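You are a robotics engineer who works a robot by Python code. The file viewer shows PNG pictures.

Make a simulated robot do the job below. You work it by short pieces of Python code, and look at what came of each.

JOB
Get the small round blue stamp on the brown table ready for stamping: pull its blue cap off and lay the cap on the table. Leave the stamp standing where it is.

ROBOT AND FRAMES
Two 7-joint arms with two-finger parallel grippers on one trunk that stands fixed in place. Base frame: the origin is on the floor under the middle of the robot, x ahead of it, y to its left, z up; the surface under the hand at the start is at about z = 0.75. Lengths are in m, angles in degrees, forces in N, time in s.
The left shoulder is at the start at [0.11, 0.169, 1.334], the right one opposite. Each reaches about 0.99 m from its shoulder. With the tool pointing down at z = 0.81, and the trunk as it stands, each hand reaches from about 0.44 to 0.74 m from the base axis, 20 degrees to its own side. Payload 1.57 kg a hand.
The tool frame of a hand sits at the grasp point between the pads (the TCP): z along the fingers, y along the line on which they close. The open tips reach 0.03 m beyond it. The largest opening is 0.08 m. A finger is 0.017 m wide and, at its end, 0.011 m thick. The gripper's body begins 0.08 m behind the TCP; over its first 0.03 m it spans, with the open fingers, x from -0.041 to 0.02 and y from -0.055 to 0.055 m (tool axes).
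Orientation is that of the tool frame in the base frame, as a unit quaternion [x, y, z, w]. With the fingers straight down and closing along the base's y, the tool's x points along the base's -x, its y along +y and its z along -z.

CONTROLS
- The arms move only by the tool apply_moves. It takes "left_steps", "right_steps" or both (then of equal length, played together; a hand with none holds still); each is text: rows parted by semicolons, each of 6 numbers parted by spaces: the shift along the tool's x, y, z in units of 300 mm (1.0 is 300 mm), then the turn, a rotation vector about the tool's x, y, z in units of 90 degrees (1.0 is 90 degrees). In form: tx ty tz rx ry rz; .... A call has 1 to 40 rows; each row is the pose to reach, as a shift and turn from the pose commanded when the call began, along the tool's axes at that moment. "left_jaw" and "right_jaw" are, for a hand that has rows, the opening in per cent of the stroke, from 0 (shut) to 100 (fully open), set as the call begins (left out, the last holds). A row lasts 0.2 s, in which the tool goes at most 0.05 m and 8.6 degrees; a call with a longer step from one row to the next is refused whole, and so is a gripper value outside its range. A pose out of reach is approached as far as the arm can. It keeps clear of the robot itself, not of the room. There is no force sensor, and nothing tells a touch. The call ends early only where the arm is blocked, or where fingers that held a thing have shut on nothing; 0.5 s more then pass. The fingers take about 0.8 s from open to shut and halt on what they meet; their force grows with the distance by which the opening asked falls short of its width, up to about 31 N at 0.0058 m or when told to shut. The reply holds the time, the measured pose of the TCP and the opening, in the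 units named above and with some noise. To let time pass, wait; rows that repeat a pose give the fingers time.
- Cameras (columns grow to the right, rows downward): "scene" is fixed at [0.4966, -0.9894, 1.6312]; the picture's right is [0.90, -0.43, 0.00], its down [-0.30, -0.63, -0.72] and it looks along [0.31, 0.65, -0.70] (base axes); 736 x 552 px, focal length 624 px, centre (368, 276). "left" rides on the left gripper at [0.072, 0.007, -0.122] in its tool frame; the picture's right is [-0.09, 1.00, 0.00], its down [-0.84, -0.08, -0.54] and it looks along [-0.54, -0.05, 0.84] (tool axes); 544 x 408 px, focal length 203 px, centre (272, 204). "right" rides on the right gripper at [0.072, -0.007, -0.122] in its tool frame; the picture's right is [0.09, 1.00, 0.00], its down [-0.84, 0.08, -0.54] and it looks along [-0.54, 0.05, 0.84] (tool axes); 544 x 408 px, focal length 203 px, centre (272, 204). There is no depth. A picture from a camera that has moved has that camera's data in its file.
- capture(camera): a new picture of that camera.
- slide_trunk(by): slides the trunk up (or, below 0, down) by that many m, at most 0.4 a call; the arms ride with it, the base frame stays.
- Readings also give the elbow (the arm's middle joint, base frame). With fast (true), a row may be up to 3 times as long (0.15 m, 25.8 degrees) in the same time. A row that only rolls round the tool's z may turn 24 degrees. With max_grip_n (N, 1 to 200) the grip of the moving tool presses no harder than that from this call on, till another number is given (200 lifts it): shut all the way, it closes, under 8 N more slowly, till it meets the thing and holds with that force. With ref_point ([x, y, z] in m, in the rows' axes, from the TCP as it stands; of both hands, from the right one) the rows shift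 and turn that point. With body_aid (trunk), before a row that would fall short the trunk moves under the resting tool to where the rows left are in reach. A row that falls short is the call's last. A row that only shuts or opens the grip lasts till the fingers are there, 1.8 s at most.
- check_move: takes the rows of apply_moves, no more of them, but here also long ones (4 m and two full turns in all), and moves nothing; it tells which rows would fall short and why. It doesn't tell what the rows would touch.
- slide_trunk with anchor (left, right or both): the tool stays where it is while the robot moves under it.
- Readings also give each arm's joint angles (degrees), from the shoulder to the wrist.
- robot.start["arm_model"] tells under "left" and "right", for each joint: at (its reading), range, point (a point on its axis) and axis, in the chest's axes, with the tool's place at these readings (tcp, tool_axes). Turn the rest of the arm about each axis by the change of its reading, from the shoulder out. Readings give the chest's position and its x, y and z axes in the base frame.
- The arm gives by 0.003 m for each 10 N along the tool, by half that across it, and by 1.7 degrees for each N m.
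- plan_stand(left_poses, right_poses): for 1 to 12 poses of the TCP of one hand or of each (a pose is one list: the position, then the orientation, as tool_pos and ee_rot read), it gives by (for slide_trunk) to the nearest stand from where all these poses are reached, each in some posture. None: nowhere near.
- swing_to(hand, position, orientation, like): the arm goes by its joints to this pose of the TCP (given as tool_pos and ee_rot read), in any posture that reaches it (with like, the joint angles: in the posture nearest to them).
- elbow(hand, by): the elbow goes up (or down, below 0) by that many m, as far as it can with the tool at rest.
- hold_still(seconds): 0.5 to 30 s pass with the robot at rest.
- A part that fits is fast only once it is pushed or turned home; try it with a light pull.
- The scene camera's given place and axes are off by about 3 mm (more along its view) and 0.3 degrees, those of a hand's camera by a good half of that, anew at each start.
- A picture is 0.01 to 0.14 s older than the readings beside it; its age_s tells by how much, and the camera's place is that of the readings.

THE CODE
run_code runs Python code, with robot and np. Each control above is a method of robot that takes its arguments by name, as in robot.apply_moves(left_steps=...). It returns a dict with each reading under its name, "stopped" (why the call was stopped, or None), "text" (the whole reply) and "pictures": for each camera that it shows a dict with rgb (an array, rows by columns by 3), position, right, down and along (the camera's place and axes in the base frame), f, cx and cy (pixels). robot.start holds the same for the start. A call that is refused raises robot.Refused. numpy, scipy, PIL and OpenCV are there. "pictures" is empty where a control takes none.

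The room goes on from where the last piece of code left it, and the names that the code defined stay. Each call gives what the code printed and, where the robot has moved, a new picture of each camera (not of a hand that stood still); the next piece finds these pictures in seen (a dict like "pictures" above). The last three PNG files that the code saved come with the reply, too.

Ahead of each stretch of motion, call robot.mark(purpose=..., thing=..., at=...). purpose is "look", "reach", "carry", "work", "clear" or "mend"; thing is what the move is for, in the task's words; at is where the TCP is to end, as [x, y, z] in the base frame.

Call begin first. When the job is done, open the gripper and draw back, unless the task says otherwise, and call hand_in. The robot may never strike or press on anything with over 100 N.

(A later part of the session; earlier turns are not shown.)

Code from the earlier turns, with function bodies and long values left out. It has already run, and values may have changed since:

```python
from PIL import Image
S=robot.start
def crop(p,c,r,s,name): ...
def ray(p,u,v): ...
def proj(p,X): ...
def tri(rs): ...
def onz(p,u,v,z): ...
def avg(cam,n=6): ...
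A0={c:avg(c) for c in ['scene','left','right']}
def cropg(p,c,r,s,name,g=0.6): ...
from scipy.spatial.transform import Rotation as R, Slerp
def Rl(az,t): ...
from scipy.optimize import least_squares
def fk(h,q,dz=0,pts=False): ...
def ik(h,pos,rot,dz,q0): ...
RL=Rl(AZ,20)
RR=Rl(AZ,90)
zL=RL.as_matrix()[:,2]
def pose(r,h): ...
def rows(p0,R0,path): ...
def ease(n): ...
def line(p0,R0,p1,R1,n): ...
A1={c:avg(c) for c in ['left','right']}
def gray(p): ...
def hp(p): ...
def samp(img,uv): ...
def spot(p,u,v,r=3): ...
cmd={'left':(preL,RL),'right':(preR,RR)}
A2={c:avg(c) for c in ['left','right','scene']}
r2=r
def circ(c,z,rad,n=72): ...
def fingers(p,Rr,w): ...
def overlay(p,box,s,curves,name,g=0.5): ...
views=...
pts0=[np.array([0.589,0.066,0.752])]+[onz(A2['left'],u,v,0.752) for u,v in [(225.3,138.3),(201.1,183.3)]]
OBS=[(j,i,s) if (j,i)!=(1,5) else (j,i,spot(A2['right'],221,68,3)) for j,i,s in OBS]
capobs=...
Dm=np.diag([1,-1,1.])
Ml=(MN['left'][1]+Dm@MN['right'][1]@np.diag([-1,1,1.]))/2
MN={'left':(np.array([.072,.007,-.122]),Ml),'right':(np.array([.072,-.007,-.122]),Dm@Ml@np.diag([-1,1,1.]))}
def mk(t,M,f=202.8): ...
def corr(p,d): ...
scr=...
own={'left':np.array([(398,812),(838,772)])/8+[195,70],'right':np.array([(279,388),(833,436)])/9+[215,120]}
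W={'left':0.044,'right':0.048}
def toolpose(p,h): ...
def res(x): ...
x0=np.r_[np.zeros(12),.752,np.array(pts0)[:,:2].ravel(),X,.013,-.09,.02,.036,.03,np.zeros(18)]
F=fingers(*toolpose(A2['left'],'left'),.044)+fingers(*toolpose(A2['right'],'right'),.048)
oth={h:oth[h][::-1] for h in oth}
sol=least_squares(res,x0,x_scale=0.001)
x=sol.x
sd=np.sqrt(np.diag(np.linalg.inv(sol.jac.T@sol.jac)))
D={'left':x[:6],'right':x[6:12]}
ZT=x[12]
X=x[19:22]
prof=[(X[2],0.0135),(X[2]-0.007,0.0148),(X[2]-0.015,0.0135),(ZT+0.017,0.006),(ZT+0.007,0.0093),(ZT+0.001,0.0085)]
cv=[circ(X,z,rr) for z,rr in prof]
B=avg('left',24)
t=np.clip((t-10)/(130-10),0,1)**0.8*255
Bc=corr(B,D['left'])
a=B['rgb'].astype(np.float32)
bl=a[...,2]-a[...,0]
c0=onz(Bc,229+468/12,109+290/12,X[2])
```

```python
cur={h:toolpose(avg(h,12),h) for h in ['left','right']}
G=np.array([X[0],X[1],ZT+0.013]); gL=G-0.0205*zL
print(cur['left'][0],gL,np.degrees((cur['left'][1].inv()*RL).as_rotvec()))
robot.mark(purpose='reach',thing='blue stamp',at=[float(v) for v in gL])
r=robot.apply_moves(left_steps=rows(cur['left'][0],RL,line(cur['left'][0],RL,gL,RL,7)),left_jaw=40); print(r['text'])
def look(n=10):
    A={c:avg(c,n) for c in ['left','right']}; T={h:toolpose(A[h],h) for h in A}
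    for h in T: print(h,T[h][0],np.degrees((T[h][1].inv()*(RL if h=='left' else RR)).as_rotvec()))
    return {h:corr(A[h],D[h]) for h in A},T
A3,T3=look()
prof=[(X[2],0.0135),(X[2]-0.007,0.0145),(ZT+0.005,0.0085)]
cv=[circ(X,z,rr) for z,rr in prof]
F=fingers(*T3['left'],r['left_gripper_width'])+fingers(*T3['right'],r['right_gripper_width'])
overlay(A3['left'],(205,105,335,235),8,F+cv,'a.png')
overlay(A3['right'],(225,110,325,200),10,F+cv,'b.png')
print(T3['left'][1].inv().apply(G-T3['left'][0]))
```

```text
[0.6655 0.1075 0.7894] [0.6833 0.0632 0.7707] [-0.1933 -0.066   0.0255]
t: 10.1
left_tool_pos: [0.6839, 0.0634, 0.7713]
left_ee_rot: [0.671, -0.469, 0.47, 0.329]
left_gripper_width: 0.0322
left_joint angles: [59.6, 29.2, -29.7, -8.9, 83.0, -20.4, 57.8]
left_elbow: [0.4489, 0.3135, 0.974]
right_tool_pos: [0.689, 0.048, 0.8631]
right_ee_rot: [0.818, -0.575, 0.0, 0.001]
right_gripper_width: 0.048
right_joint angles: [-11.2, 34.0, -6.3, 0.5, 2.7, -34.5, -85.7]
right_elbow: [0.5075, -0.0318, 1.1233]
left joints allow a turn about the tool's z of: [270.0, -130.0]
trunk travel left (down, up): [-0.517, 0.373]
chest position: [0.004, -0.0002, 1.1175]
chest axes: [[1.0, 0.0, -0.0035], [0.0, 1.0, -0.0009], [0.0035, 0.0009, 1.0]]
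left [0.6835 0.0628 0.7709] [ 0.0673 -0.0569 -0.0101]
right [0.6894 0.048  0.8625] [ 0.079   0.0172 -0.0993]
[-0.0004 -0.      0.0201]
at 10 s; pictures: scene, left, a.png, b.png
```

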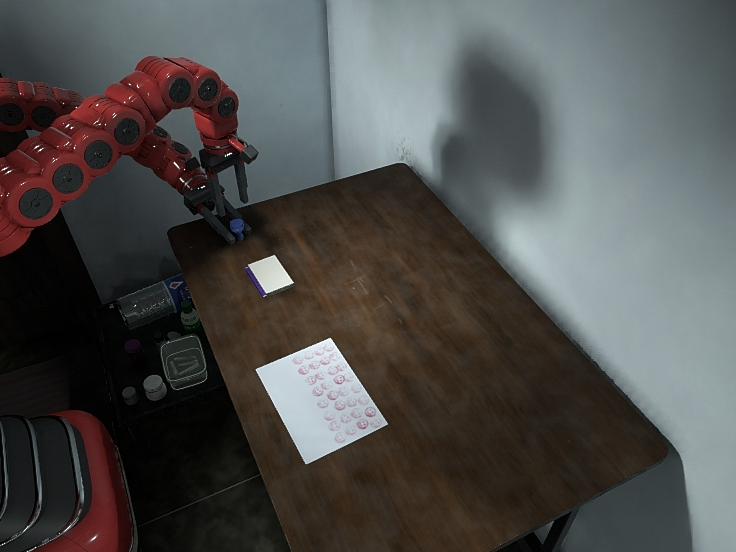

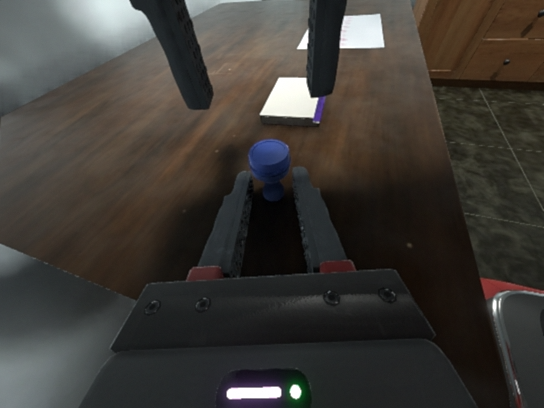

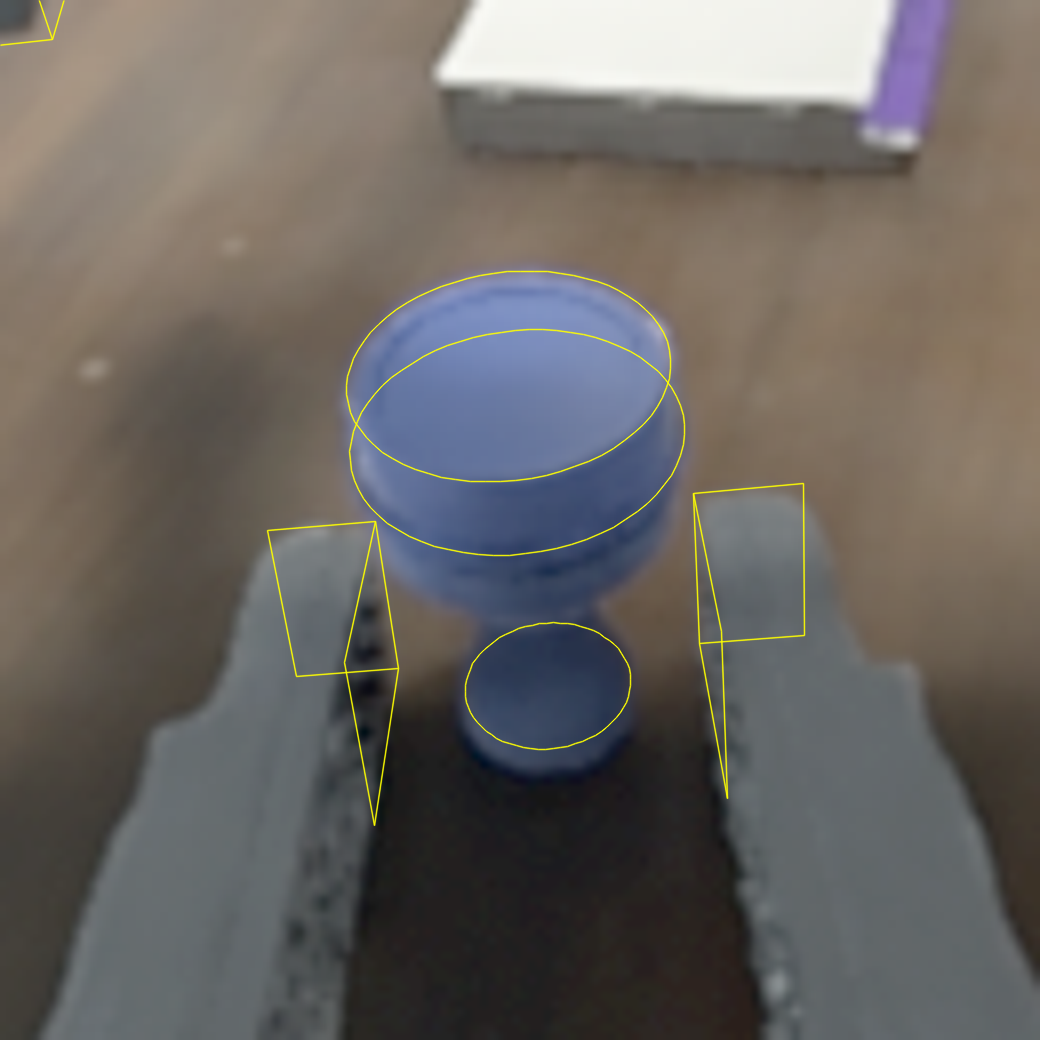

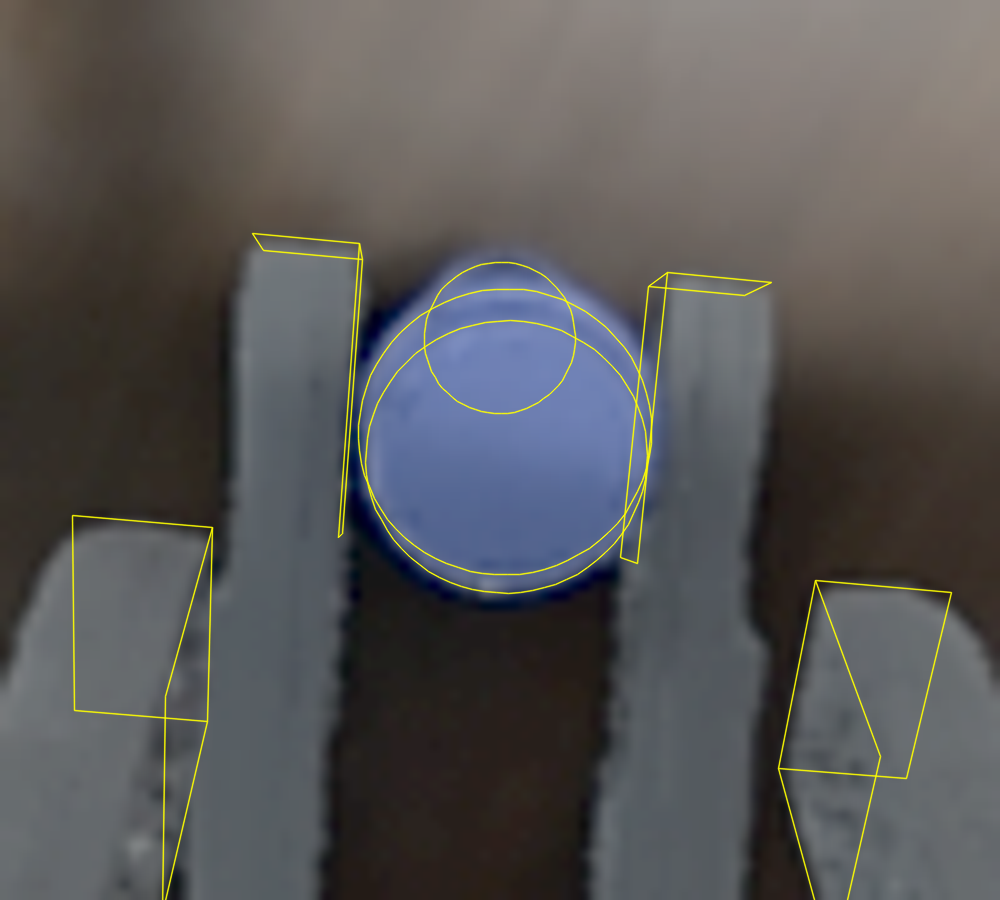

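```python
robot.mark(purpose='reach',thing='blue stamp',at=[float(v) for v in gL])
r=robot.apply_moves(left_steps='0 0 0 0 0 0',left_jaw=0,max_grip_n=20); print(r['text'])
A4,T4=look()
F=fingers(*T4['left'],r['left_gripper_width'])+fingers(*T4['right'],r['right_gripper_width'])
overlay(A4['left'],(205,105,335,235),8,F+cv,'a.png')
overlay(A4['right'],(225,110,325,200),10,F+cv,'b.png')
```

```text
t: 11.3
left_tool_pos: [0.6834, 0.063, 0.7695]
left_ee_rot: [0.672, -0.468, 0.469, 0.33]
left_gripper_width: 0.0162
left_joint angles: [59.3, 29.2, -29.4, -8.9, 82.9, -20.5, 57.9]
left_elbow: [0.4501, 0.311, 0.9754]
right_tool_pos: [0.689, 0.0481, 0.8631]
right_ee_rot: [0.818, -0.575, 0.0, 0.001]
right_gripper_width: 0.048
right_joint angles: [-11.2, 34.0, -6.3, 0.5, 2.7, -34.5, -85.7]
right_elbow: [0.5075, -0.0318, 1.1233]
left joints allow a turn about the tool's z of: [270.0, -130.0]
trunk travel left (down, up): [-0.517, 0.373]
chest position: [0.004, -0.0001, 1.1175]
chest axes: [[1.0, 0.0, -0.0034], [0.0, 1.0, -0.001], [0.0034, 0.001, 1.0]]
left [0.6848 0.0634 0.7699] [-0.0997 -0.144   0.4094]
right [0.6894 0.0481 0.8626] [ 0.0775  0.0166 -0.0945]
at 11 s; pictures: scene, left, a.png, b.png
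```

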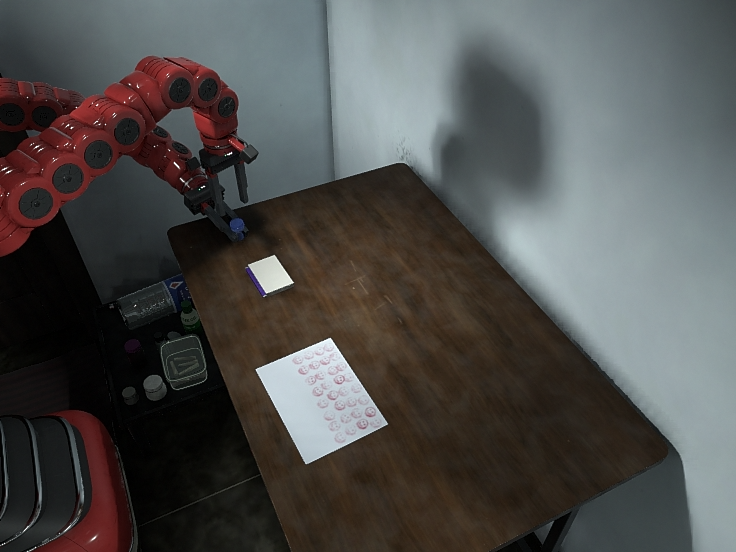

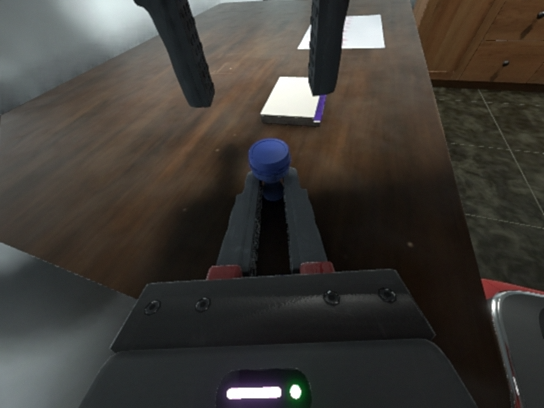

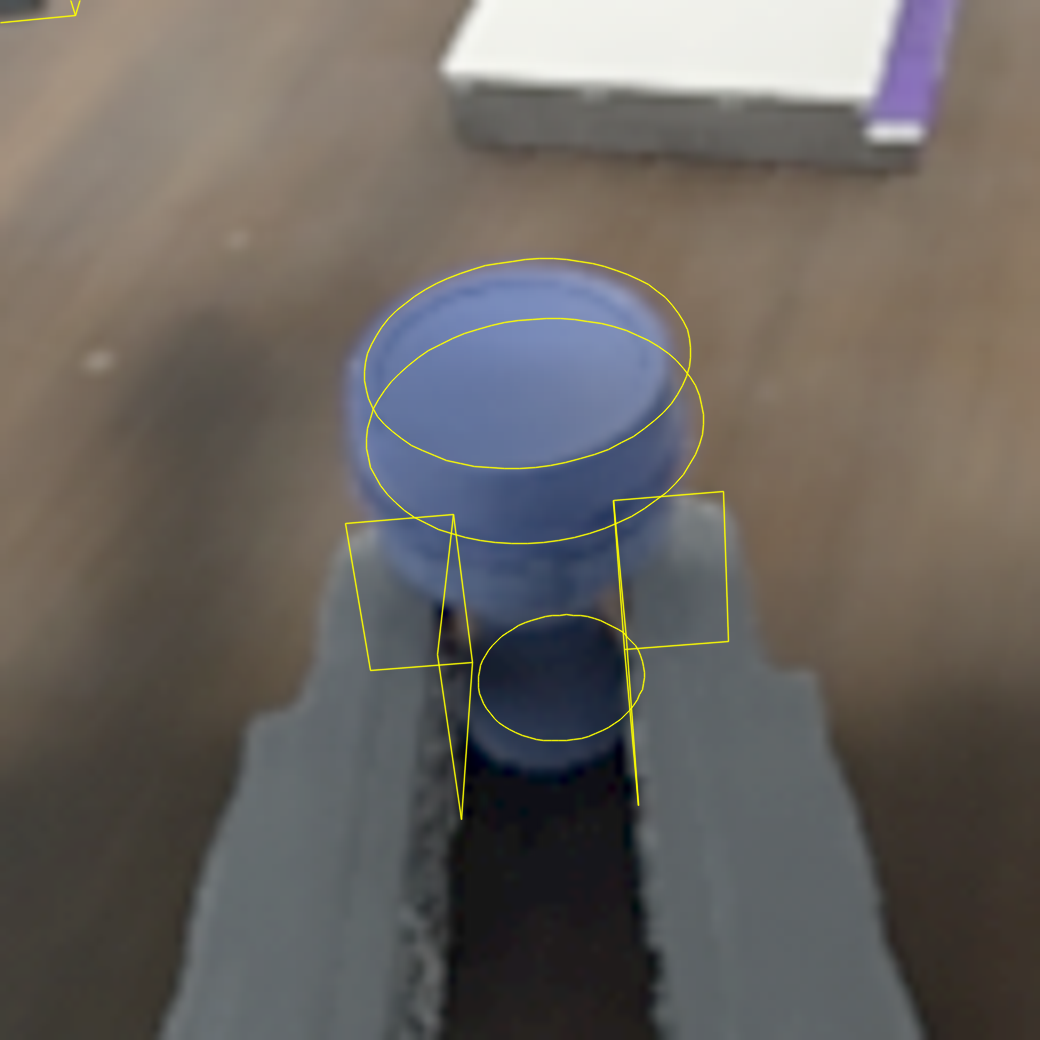

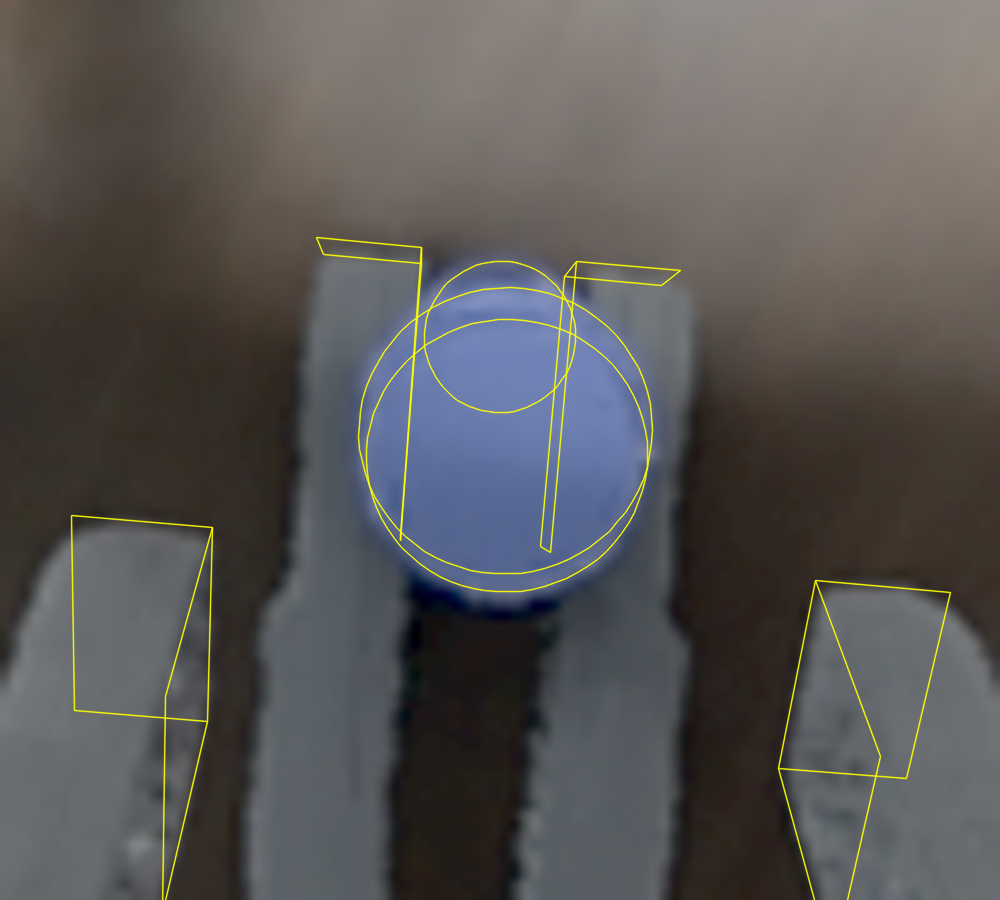

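```python
cR=onz(A4['right'],275.7,156.5,X[2]); print(cR,onz(A4['left'],205+510/8,105+372/8,X[2]))
gR=np.array([cR[0],cR[1],0.8196])
robot.mark(purpose='reach',thing='blue cap',at=[float(v) for v in gR])
r=robot.apply_moves(right_steps=rows(T4['right'][0],RR,line(T4['right'][0],RR,gR,RR,6)),right_jaw=48); print(r['text'])
A5,T5=look()
cv=[circ(cR,z,rr) for z,rr in [(X[2],0.0135),(X[2]-0.007,0.0138)]]
F=fingers(*T5['right'],r['right_gripper_width'])
overlay(A5['left'],(215,110,325,210),9,F+cv,'a.png')
overlay(A5['right'],(220,130,330,220),9,F+cv,'b.png')
overlay(A5['left'],(215,110,325,210),9,[],'c.png')
```

```text
[0.6897 0.0455 0.7956] [0.6906 0.0473 0.7956]
t: 13.0
left_tool_pos: [0.6833, 0.0628, 0.7694]
left_ee_rot: [0.672, -0.468, 0.469, 0.33]
left_gripper_width: 0.0162
left_joint angles: [59.2, 29.2, -29.4, -8.9, 82.9, -20.5, 57.9]
left_elbow: [0.4501, 0.311, 0.9754]
right_tool_pos: [0.6891, 0.0466, 0.8213]
right_ee_rot: [0.819, -0.574, -0.002, 0.003]
right_gripper_width: 0.0379
right_joint angles: [-8.3, 32.6, -8.3, 0.3, 2.2, -32.9, -84.9]
right_elbow: [0.5107, -0.0333, 1.0925]
right joints allow a turn about the tool's z of: [260.0, -80.0]
trunk travel left (down, up): [-0.517, 0.373]
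chest position: [0.0039, -0.0002, 1.1175]
chest axes: [[1.0, 0.0, -0.0034], [0.0, 1.0, -0.0009], [0.0034, 0.0009, 1.0]]
left [0.6847 0.0631 0.7699] [-0.0733 -0.1349  0.4002]
right [0.6902 0.0474 0.8202] [ 0.1918 -0.1607 -0.1403]
at 13 s; pictures: scene, right, a.png, b.png, c.png
```

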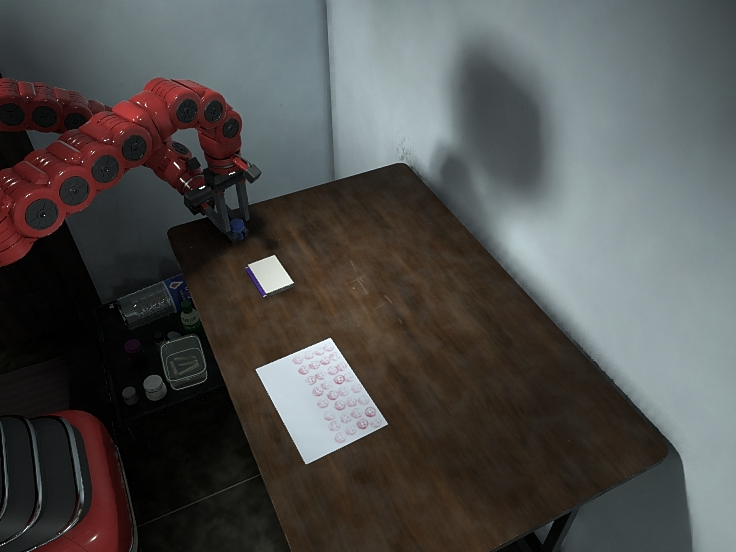

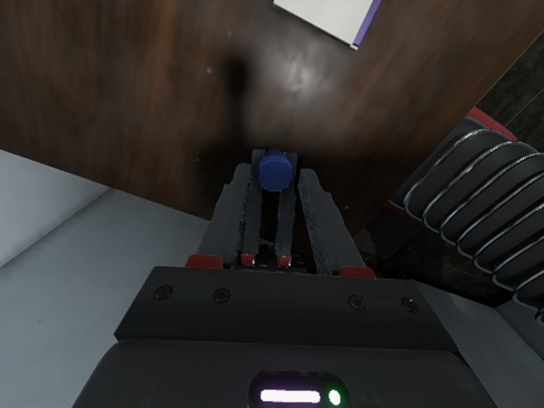

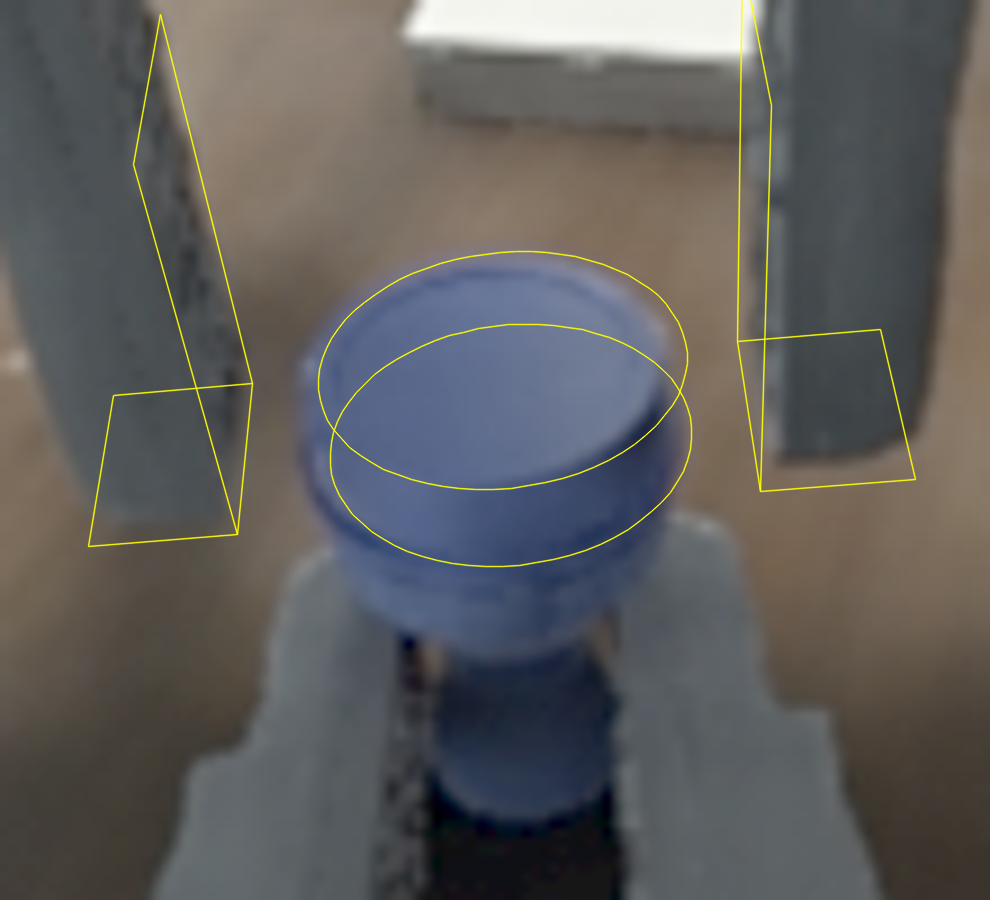

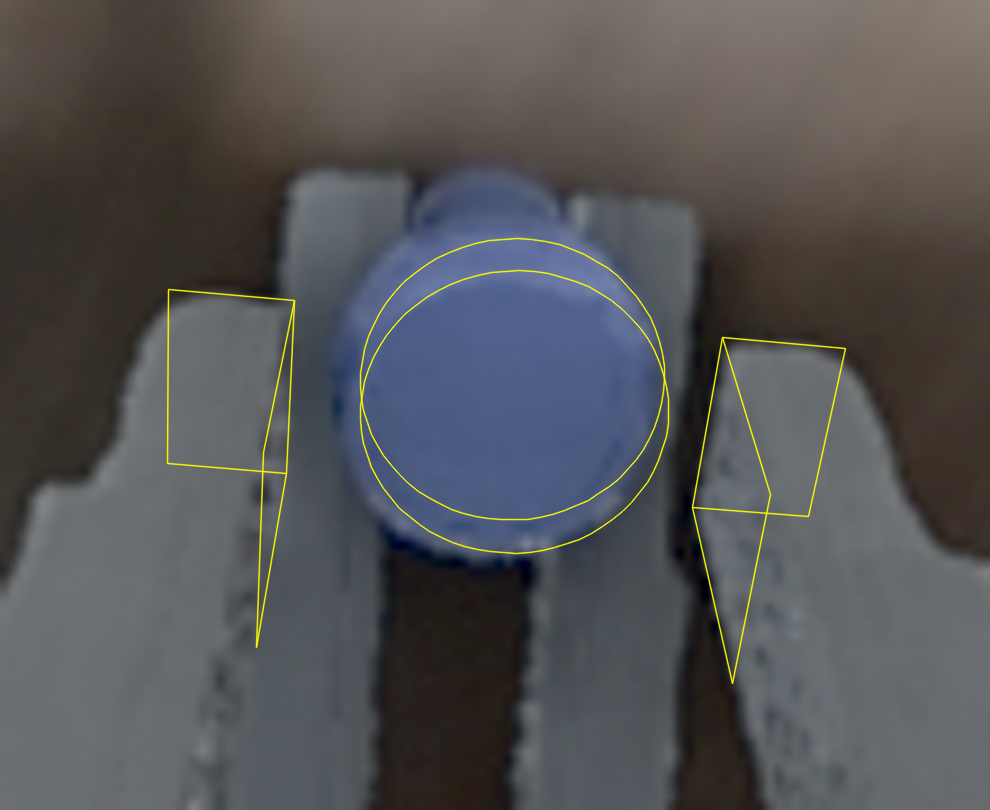

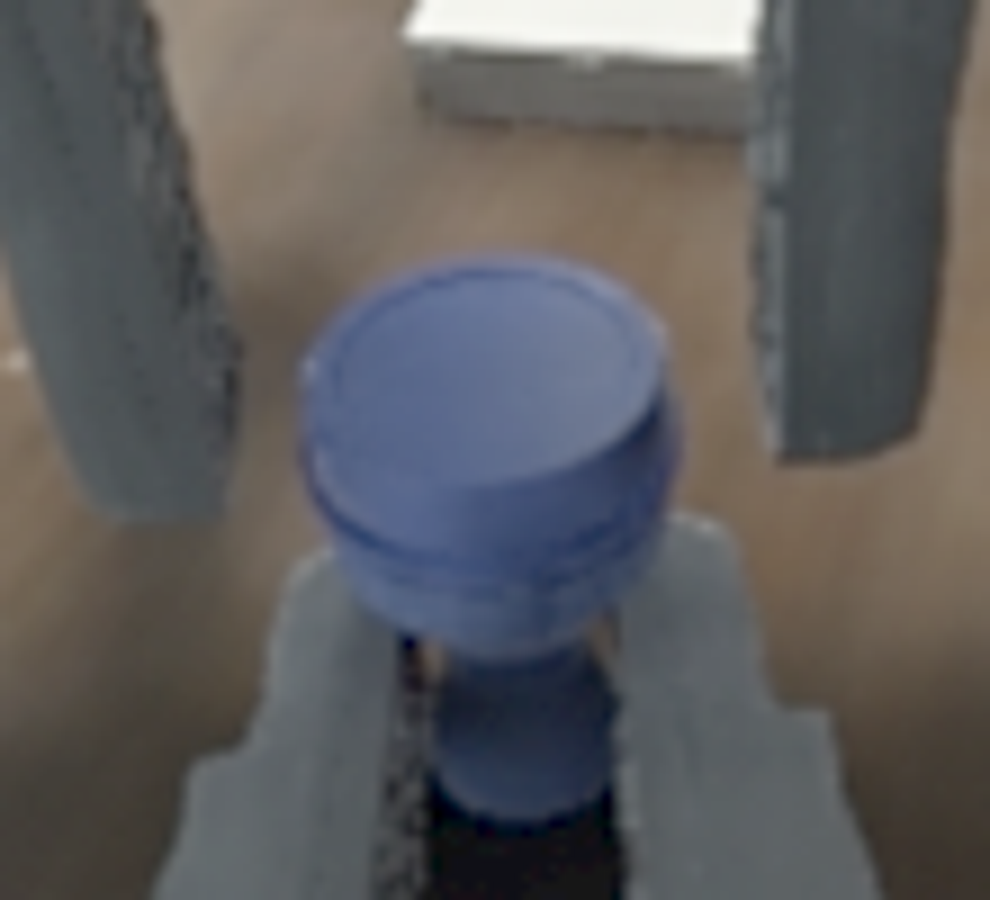

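```python
def rel(A,T,tipL,capL,capR,w):
    pR,RRm=T['right']
    def f(v):
        q=dict(A['left']); q['position']=q['position']+v[:3]; c=pR+RRm.apply(v[3:6])
        return np.r_[v[:3]/0.0015,((proj(q,pR+RRm.apply([[-.0085,s*v[6]/2,.029] for s in (-1,1)]))-tipL)/0.5).ravel(),(proj(q,c)-capL)/0.4,(proj(A['right'],c)-capR)/0.4,(v[6]-w)/0.002]
    s=least_squares(f,np.r_[0,0,0,0,0,.024,w],x_scale=0.001); return s.x,s.fun
print(rel(A5,T5,np.array([(222,517),(775,465)])/9+[215,110],np.array([485,371])/9+[215,110],np.array([496,414])/9+[220,130],0.038))
```

```text
(array([ 0.0001,  0.0003, -0.0007,  0.0011, -0.0004,  0.026 ,  0.0396]), array([ 0.0435,  0.2275, -0.4978,  0.1739, -0.7344,  0.0288,  0.7884, -0.1781,  0.0273,  0.217 ,  0.0044,  0.8244]))
at 13 s; pictures: none, as the robot has not moved
```

```python
gR=T5['right'][0]+RR.apply([0.001,-0.0004,0.0024])
robot.mark(purpose='reach',thing='blue cap',at=[float(v) for v in gR])
r=robot.apply_moves(right_steps=rows(T5['right'][0],RR,[(gR,RR)])); print(r['right_tool_pos'])
A6,T6=look()
overlay(A6['left'],(215,110,325,210),9,[],'a.png')
overlay(A6['right'],(220,130,330,220),9,[],'b.png')
```

```text
[0.6906, 0.0444, 0.8182]
left [0.6847 0.0633 0.7699] [-0.0809 -0.1339  0.3966]
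right [0.6909 0.0449 0.8192] [ 0.2633 -0.1173 -0.1518]
at 14 s; pictures: scene, a.png, b.png
```

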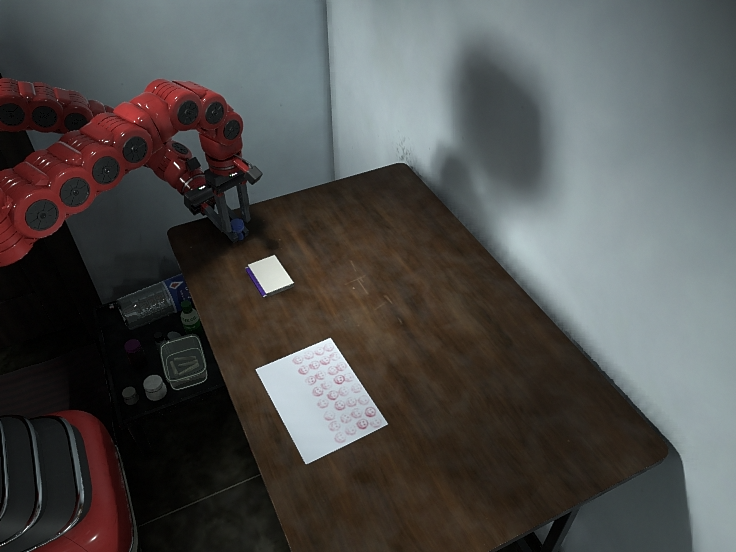

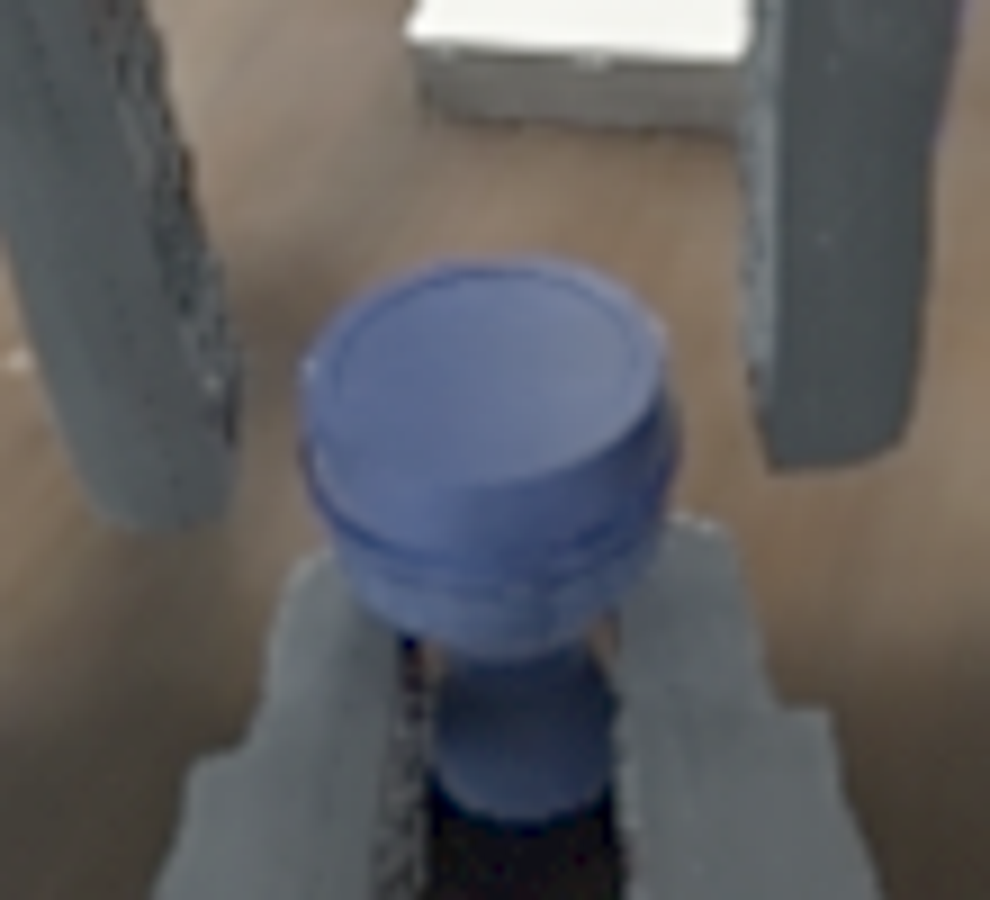

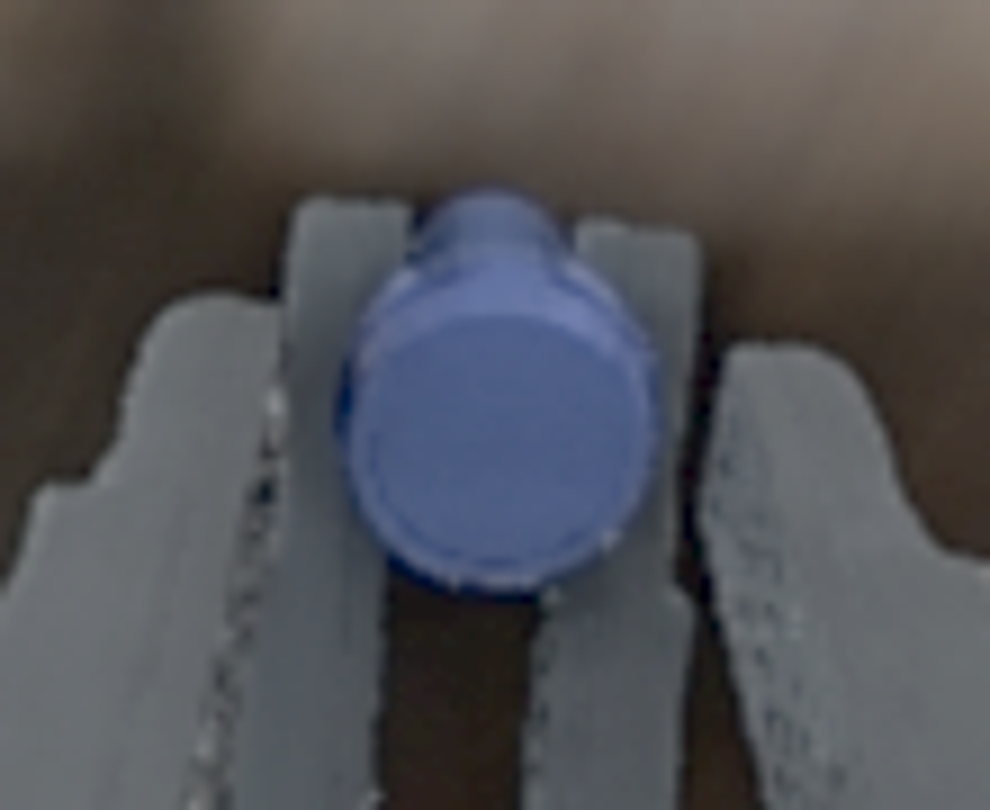

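```python
v,e=rel(A6,T6,np.array([(222,525),(768,472)])/9+[215,110],np.array([485,371])/9+[215,110],np.array([500,450])/9+[220,130],0.038); print(v,e)
if 0.0222<v[5]<0.0248 and abs(v[4])<0.001:
    r=robot.apply_moves(right_steps='0 0 0 0 0 0',right_jaw=0,max_grip_n=20); print(r['text'])
    A7,T7=look()
    overlay(A7['left'],(215,110,325,210),9,[],'a.png')
    overlay(A7['right'],(220,130,330,220),9,[],'b.png')
```

```text
[-0.0002 -0.0009  0.0003 -0.0011  0.0001  0.0234  0.04  ] [-0.1436 -0.6053  0.2269  0.169  -0.976  -0.0083  0.8209 -0.0734  0.0115  0.0894  0.0017  0.9779]
t: 15.4
left_tool_pos: [0.6835, 0.0626, 0.7697]
left_ee_rot: [0.672, -0.469, 0.469, 0.33]
left_gripper_width: 0.0162
left_joint angles: [59.2, 29.2, -29.4, -8.9, 82.9, -20.5, 58.0]
left_elbow: [0.4483, 0.3155, 0.9754]
right_tool_pos: [0.6906, 0.0446, 0.8183]
right_ee_rot: [0.819, -0.574, 0.001, 0.001]
right_gripper_width: 0.029
right_joint angles: [-7.5, 32.3, -8.7, 0.7, 1.9, -33.0, -84.8]
right_elbow: [0.5106, -0.038, 1.09]
right joints allow a turn about the tool's z of: [260.0, -80.0]
trunk travel left (down, up): [-0.517, 0.373]
chest position: [0.004, -0.0003, 1.1175]
chest axes: [[1.0, 0.0, -0.0035], [0.0, 1.0, -0.0008], [0.0035, 0.0008, 1.0]]
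left [0.6849 0.063  0.7702] [-0.0881 -0.0773  0.3858]
right [0.6894 0.0459 0.8181] [-0.0285 -0.1891 -0.0978]
at 15 s; pictures: scene, right, a.png, b.png
```

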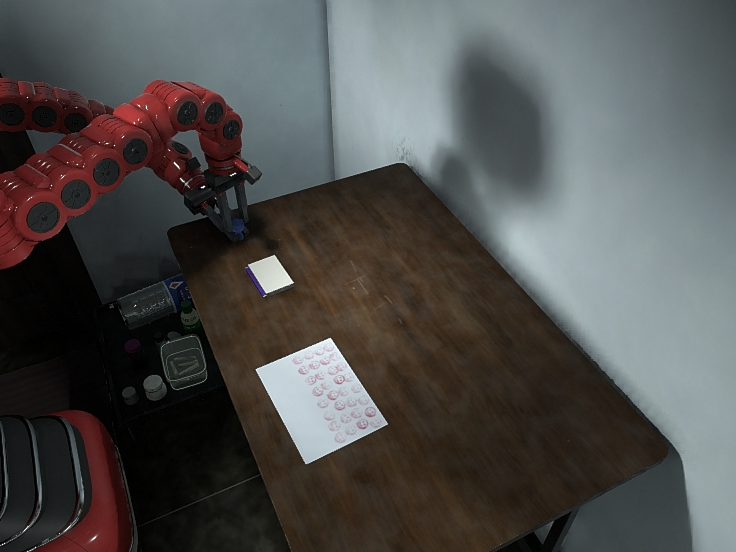

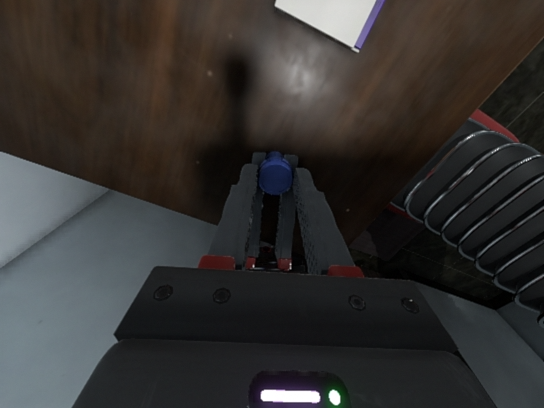

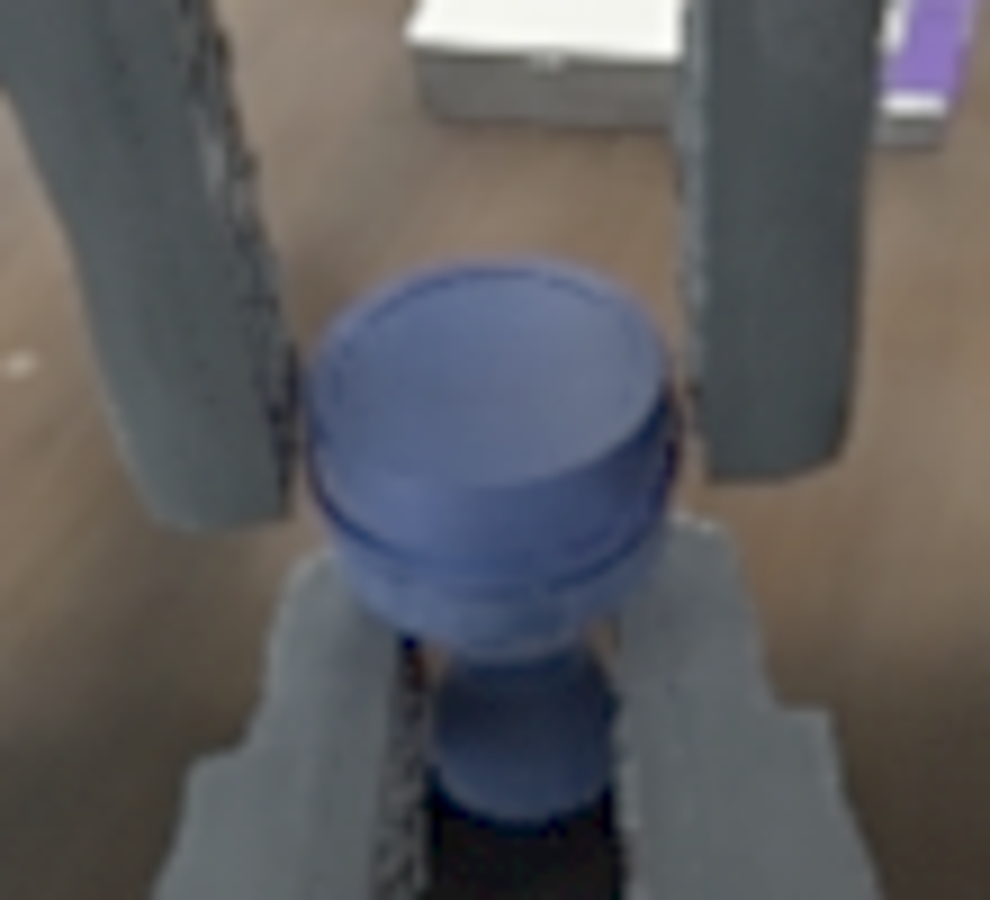

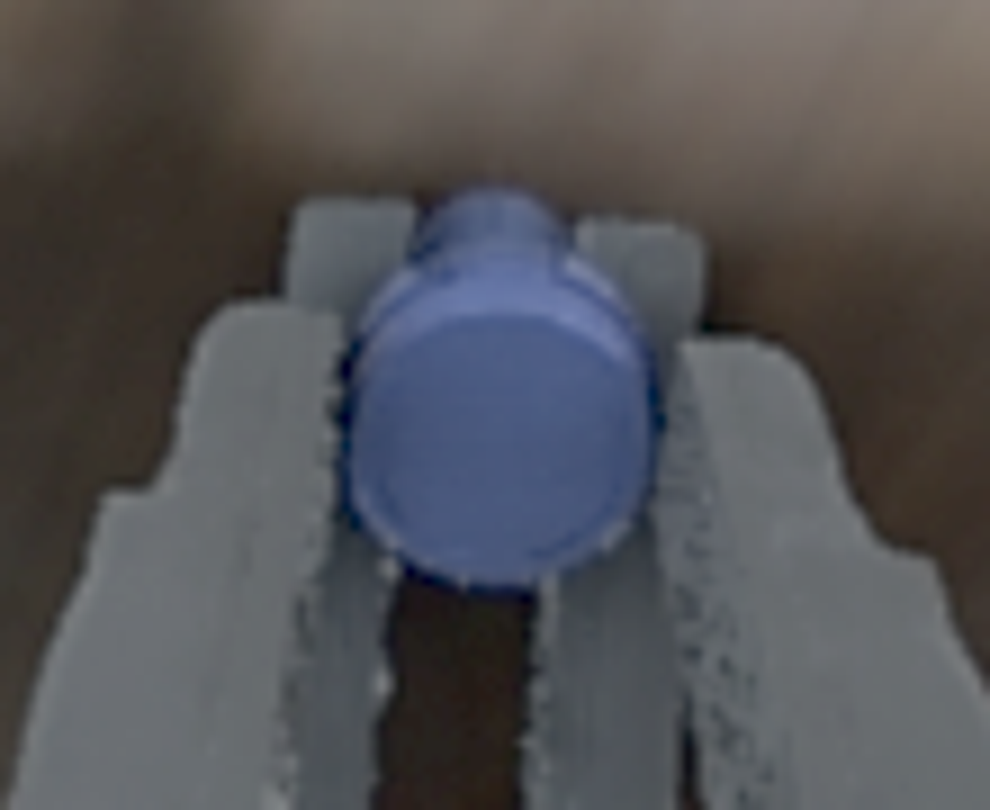

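```python
p0=np.array([0.690,0.0452,0.8182]); p1=p0+[0,0,0.012]
robot.mark(purpose='work',thing='blue cap',at=[float(v) for v in p1])
r=robot.apply_moves(right_steps=rows(p0,RR,[(p0+(p1-p0)*s,RR) for s in np.arange(1,7)/6])); print(r['text'])
A8,T8=look()
overlay(A8['left'],(215,100,325,210),9,[],'a.png')
overlay(A8['right'],(220,130,330,220),9,[],'b.png')
```

```text
t: 17.6
left_tool_pos: [0.6846, 0.0628, 0.7705]
left_ee_rot: [0.672, -0.468, 0.469, 0.33]
left_gripper_width: 0.0162
left_joint angles: [59.2, 29.2, -29.4, -8.9, 83.0, -20.5, 58.0]
left_elbow: [0.4483, 0.3155, 0.9754]
right_tool_pos: [0.69, 0.0451, 0.8282]
right_ee_rot: [0.819, -0.574, 0.0, 0.002]
right_gripper_width: 0.0294
right_joint angles: [-7.8, 32.7, -8.5, 0.7, 2.3, -33.5, -84.8]
right_elbow: [0.5102, -0.0399, 1.0971]
right joints allow a turn about the tool's z of: [260.0, -80.0]
trunk travel left (down, up): [-0.517, 0.373]
chest position: [0.004, -0.0002, 1.1175]
chest axes: [[1.0, 0.0, -0.0035], [0.0, 1.0, -0.0009], [0.0035, 0.0009, 1.0]]
left [0.6836 0.0631 0.7713] [ 0.0349 -0.1062  0.2631]
right [0.6902 0.0444 0.829 ] [ 0.1007 -0.1709 -0.1009]
at 18 s; pictures: scene, right, a.png, b.png
```

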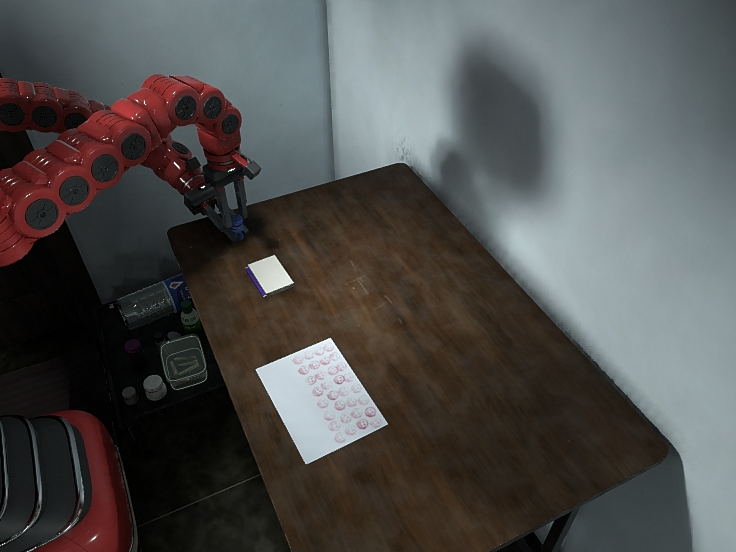

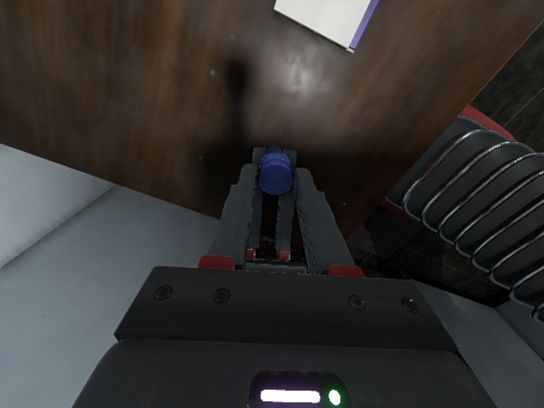

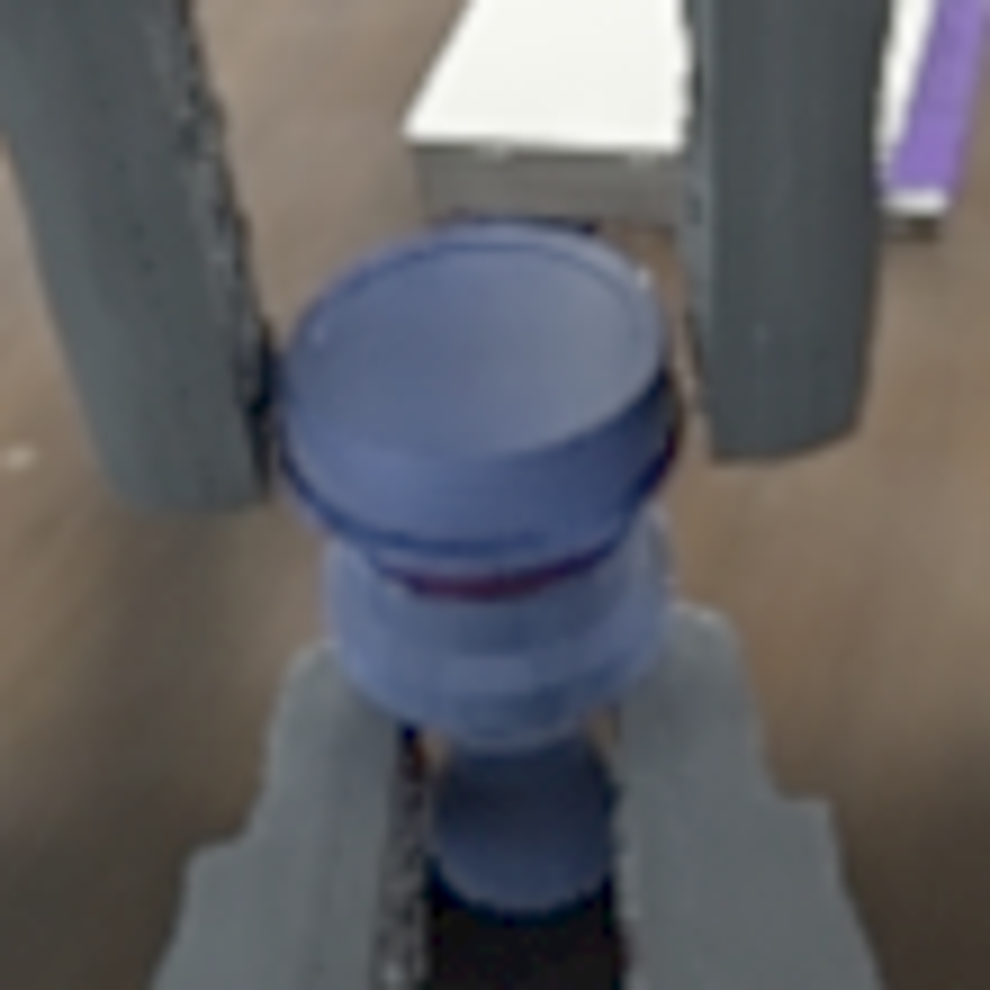

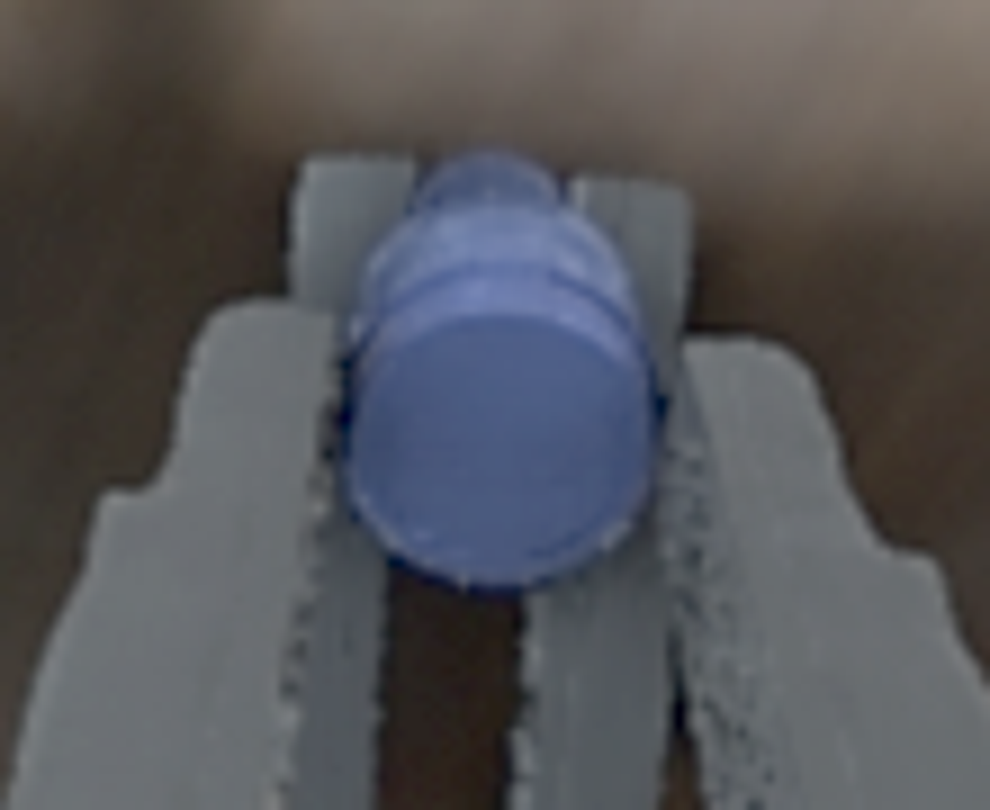

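```python
place=np.array([0.625,-0.02,0.7818])
def bez(P,s): return (1-s)**3*P[0]+3*s*(1-s)**2*P[1]+3*s*s*(1-s)*P[2]+s**3*P[3]
Pb=[p1,p1+[0,0,0.04],place+[0,0,0.085],place+[0,0,0.002]]
path=[(bez(Pb,s),RR) for s in ease(12)]+[(place,RR)]
print(np.array([p for p,_ in path]))
st=rows(p1,RR,path); ck=robot.check_move(right_steps=st)['text']; print(ck)
if 'every row is in reach' in ck:
    robot.mark(purpose='carry',thing='blue cap',at=[float(v) for v in place])
    r=robot.apply_moves(right_steps=st); print(r['text'])
    A9,T9=look()
    u=proj(A9['left'],[place[0],place[1],ZT]).astype(int); print(u)
    cc=T9['right'][0]+RR.apply([-0.001,0,0])
    overlay(A9['left'],(u[0]-35,u[1]-35,u[0]+35,u[1]+25),14,[circ(cc,ZT,0.0147)],'a.png')
    overlay(A9['right'],(220,130,330,220),9,[],'b.png')
    overlay(A9['left'],(215,100,365,210),7,[],'c.png')
```

```text
[[ 0.6899  0.0451  0.8325]
 [ 0.689   0.0442  0.8384]
 [ 0.6857  0.0409  0.8456]
 [ 0.6792  0.0343  0.8519]
 [ 0.6693  0.0245  0.855 ]
 [ 0.6575  0.0126  0.8531]
 [ 0.6457  0.0007  0.8456]
 [ 0.6358 -0.0091  0.8329]
 [ 0.6293 -0.0157  0.817 ]
 [ 0.626  -0.019   0.8009]
 [ 0.6251 -0.0199  0.7886]
 [ 0.625  -0.02    0.7838]
 [ 0.625  -0.02    0.7818]]
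every row is in reach
t: 21.5
left_tool_pos: [0.6845, 0.0626, 0.7705]
left_ee_rot: [0.672, -0.469, 0.469, 0.33]
left_gripper_width: 0.0162
left_joint angles: [59.0, 29.2, -29.3, -9.0, 83.1, -20.5, 57.7]
left_elbow: [0.4485, 0.3115, 0.9769]
right_tool_pos: [0.6232, -0.0209, 0.7825]
right_ee_rot: [0.821, -0.571, -0.001, 0.001]
right_gripper_width: 0.0291
right_joint angles: [35.0, 22.5, -36.5, 8.8, -24.1, -38.7, -84.7]
right_elbow: [0.4473, -0.1053, 1.0055]
right joints allow a turn about the tool's z of: [260.0, -90.0]
trunk travel left (down, up): [-0.517, 0.373]
chest position: [0.0036, -0.0004, 1.1178]
chest axes: [[1.0, 0.0, -0.0031], [0.0, 1.0, -0.0007], [0.0031, 0.0007, 1.0]]
left [0.6835 0.0629 0.7712] [ 0.0341 -0.0927  0.2454]
right [ 0.6233 -0.0207  0.7837] [0.0549 0.0261 0.2396]
[361 155]
at 21 s; pictures: scene, right, a.png, b.png, c.png
```

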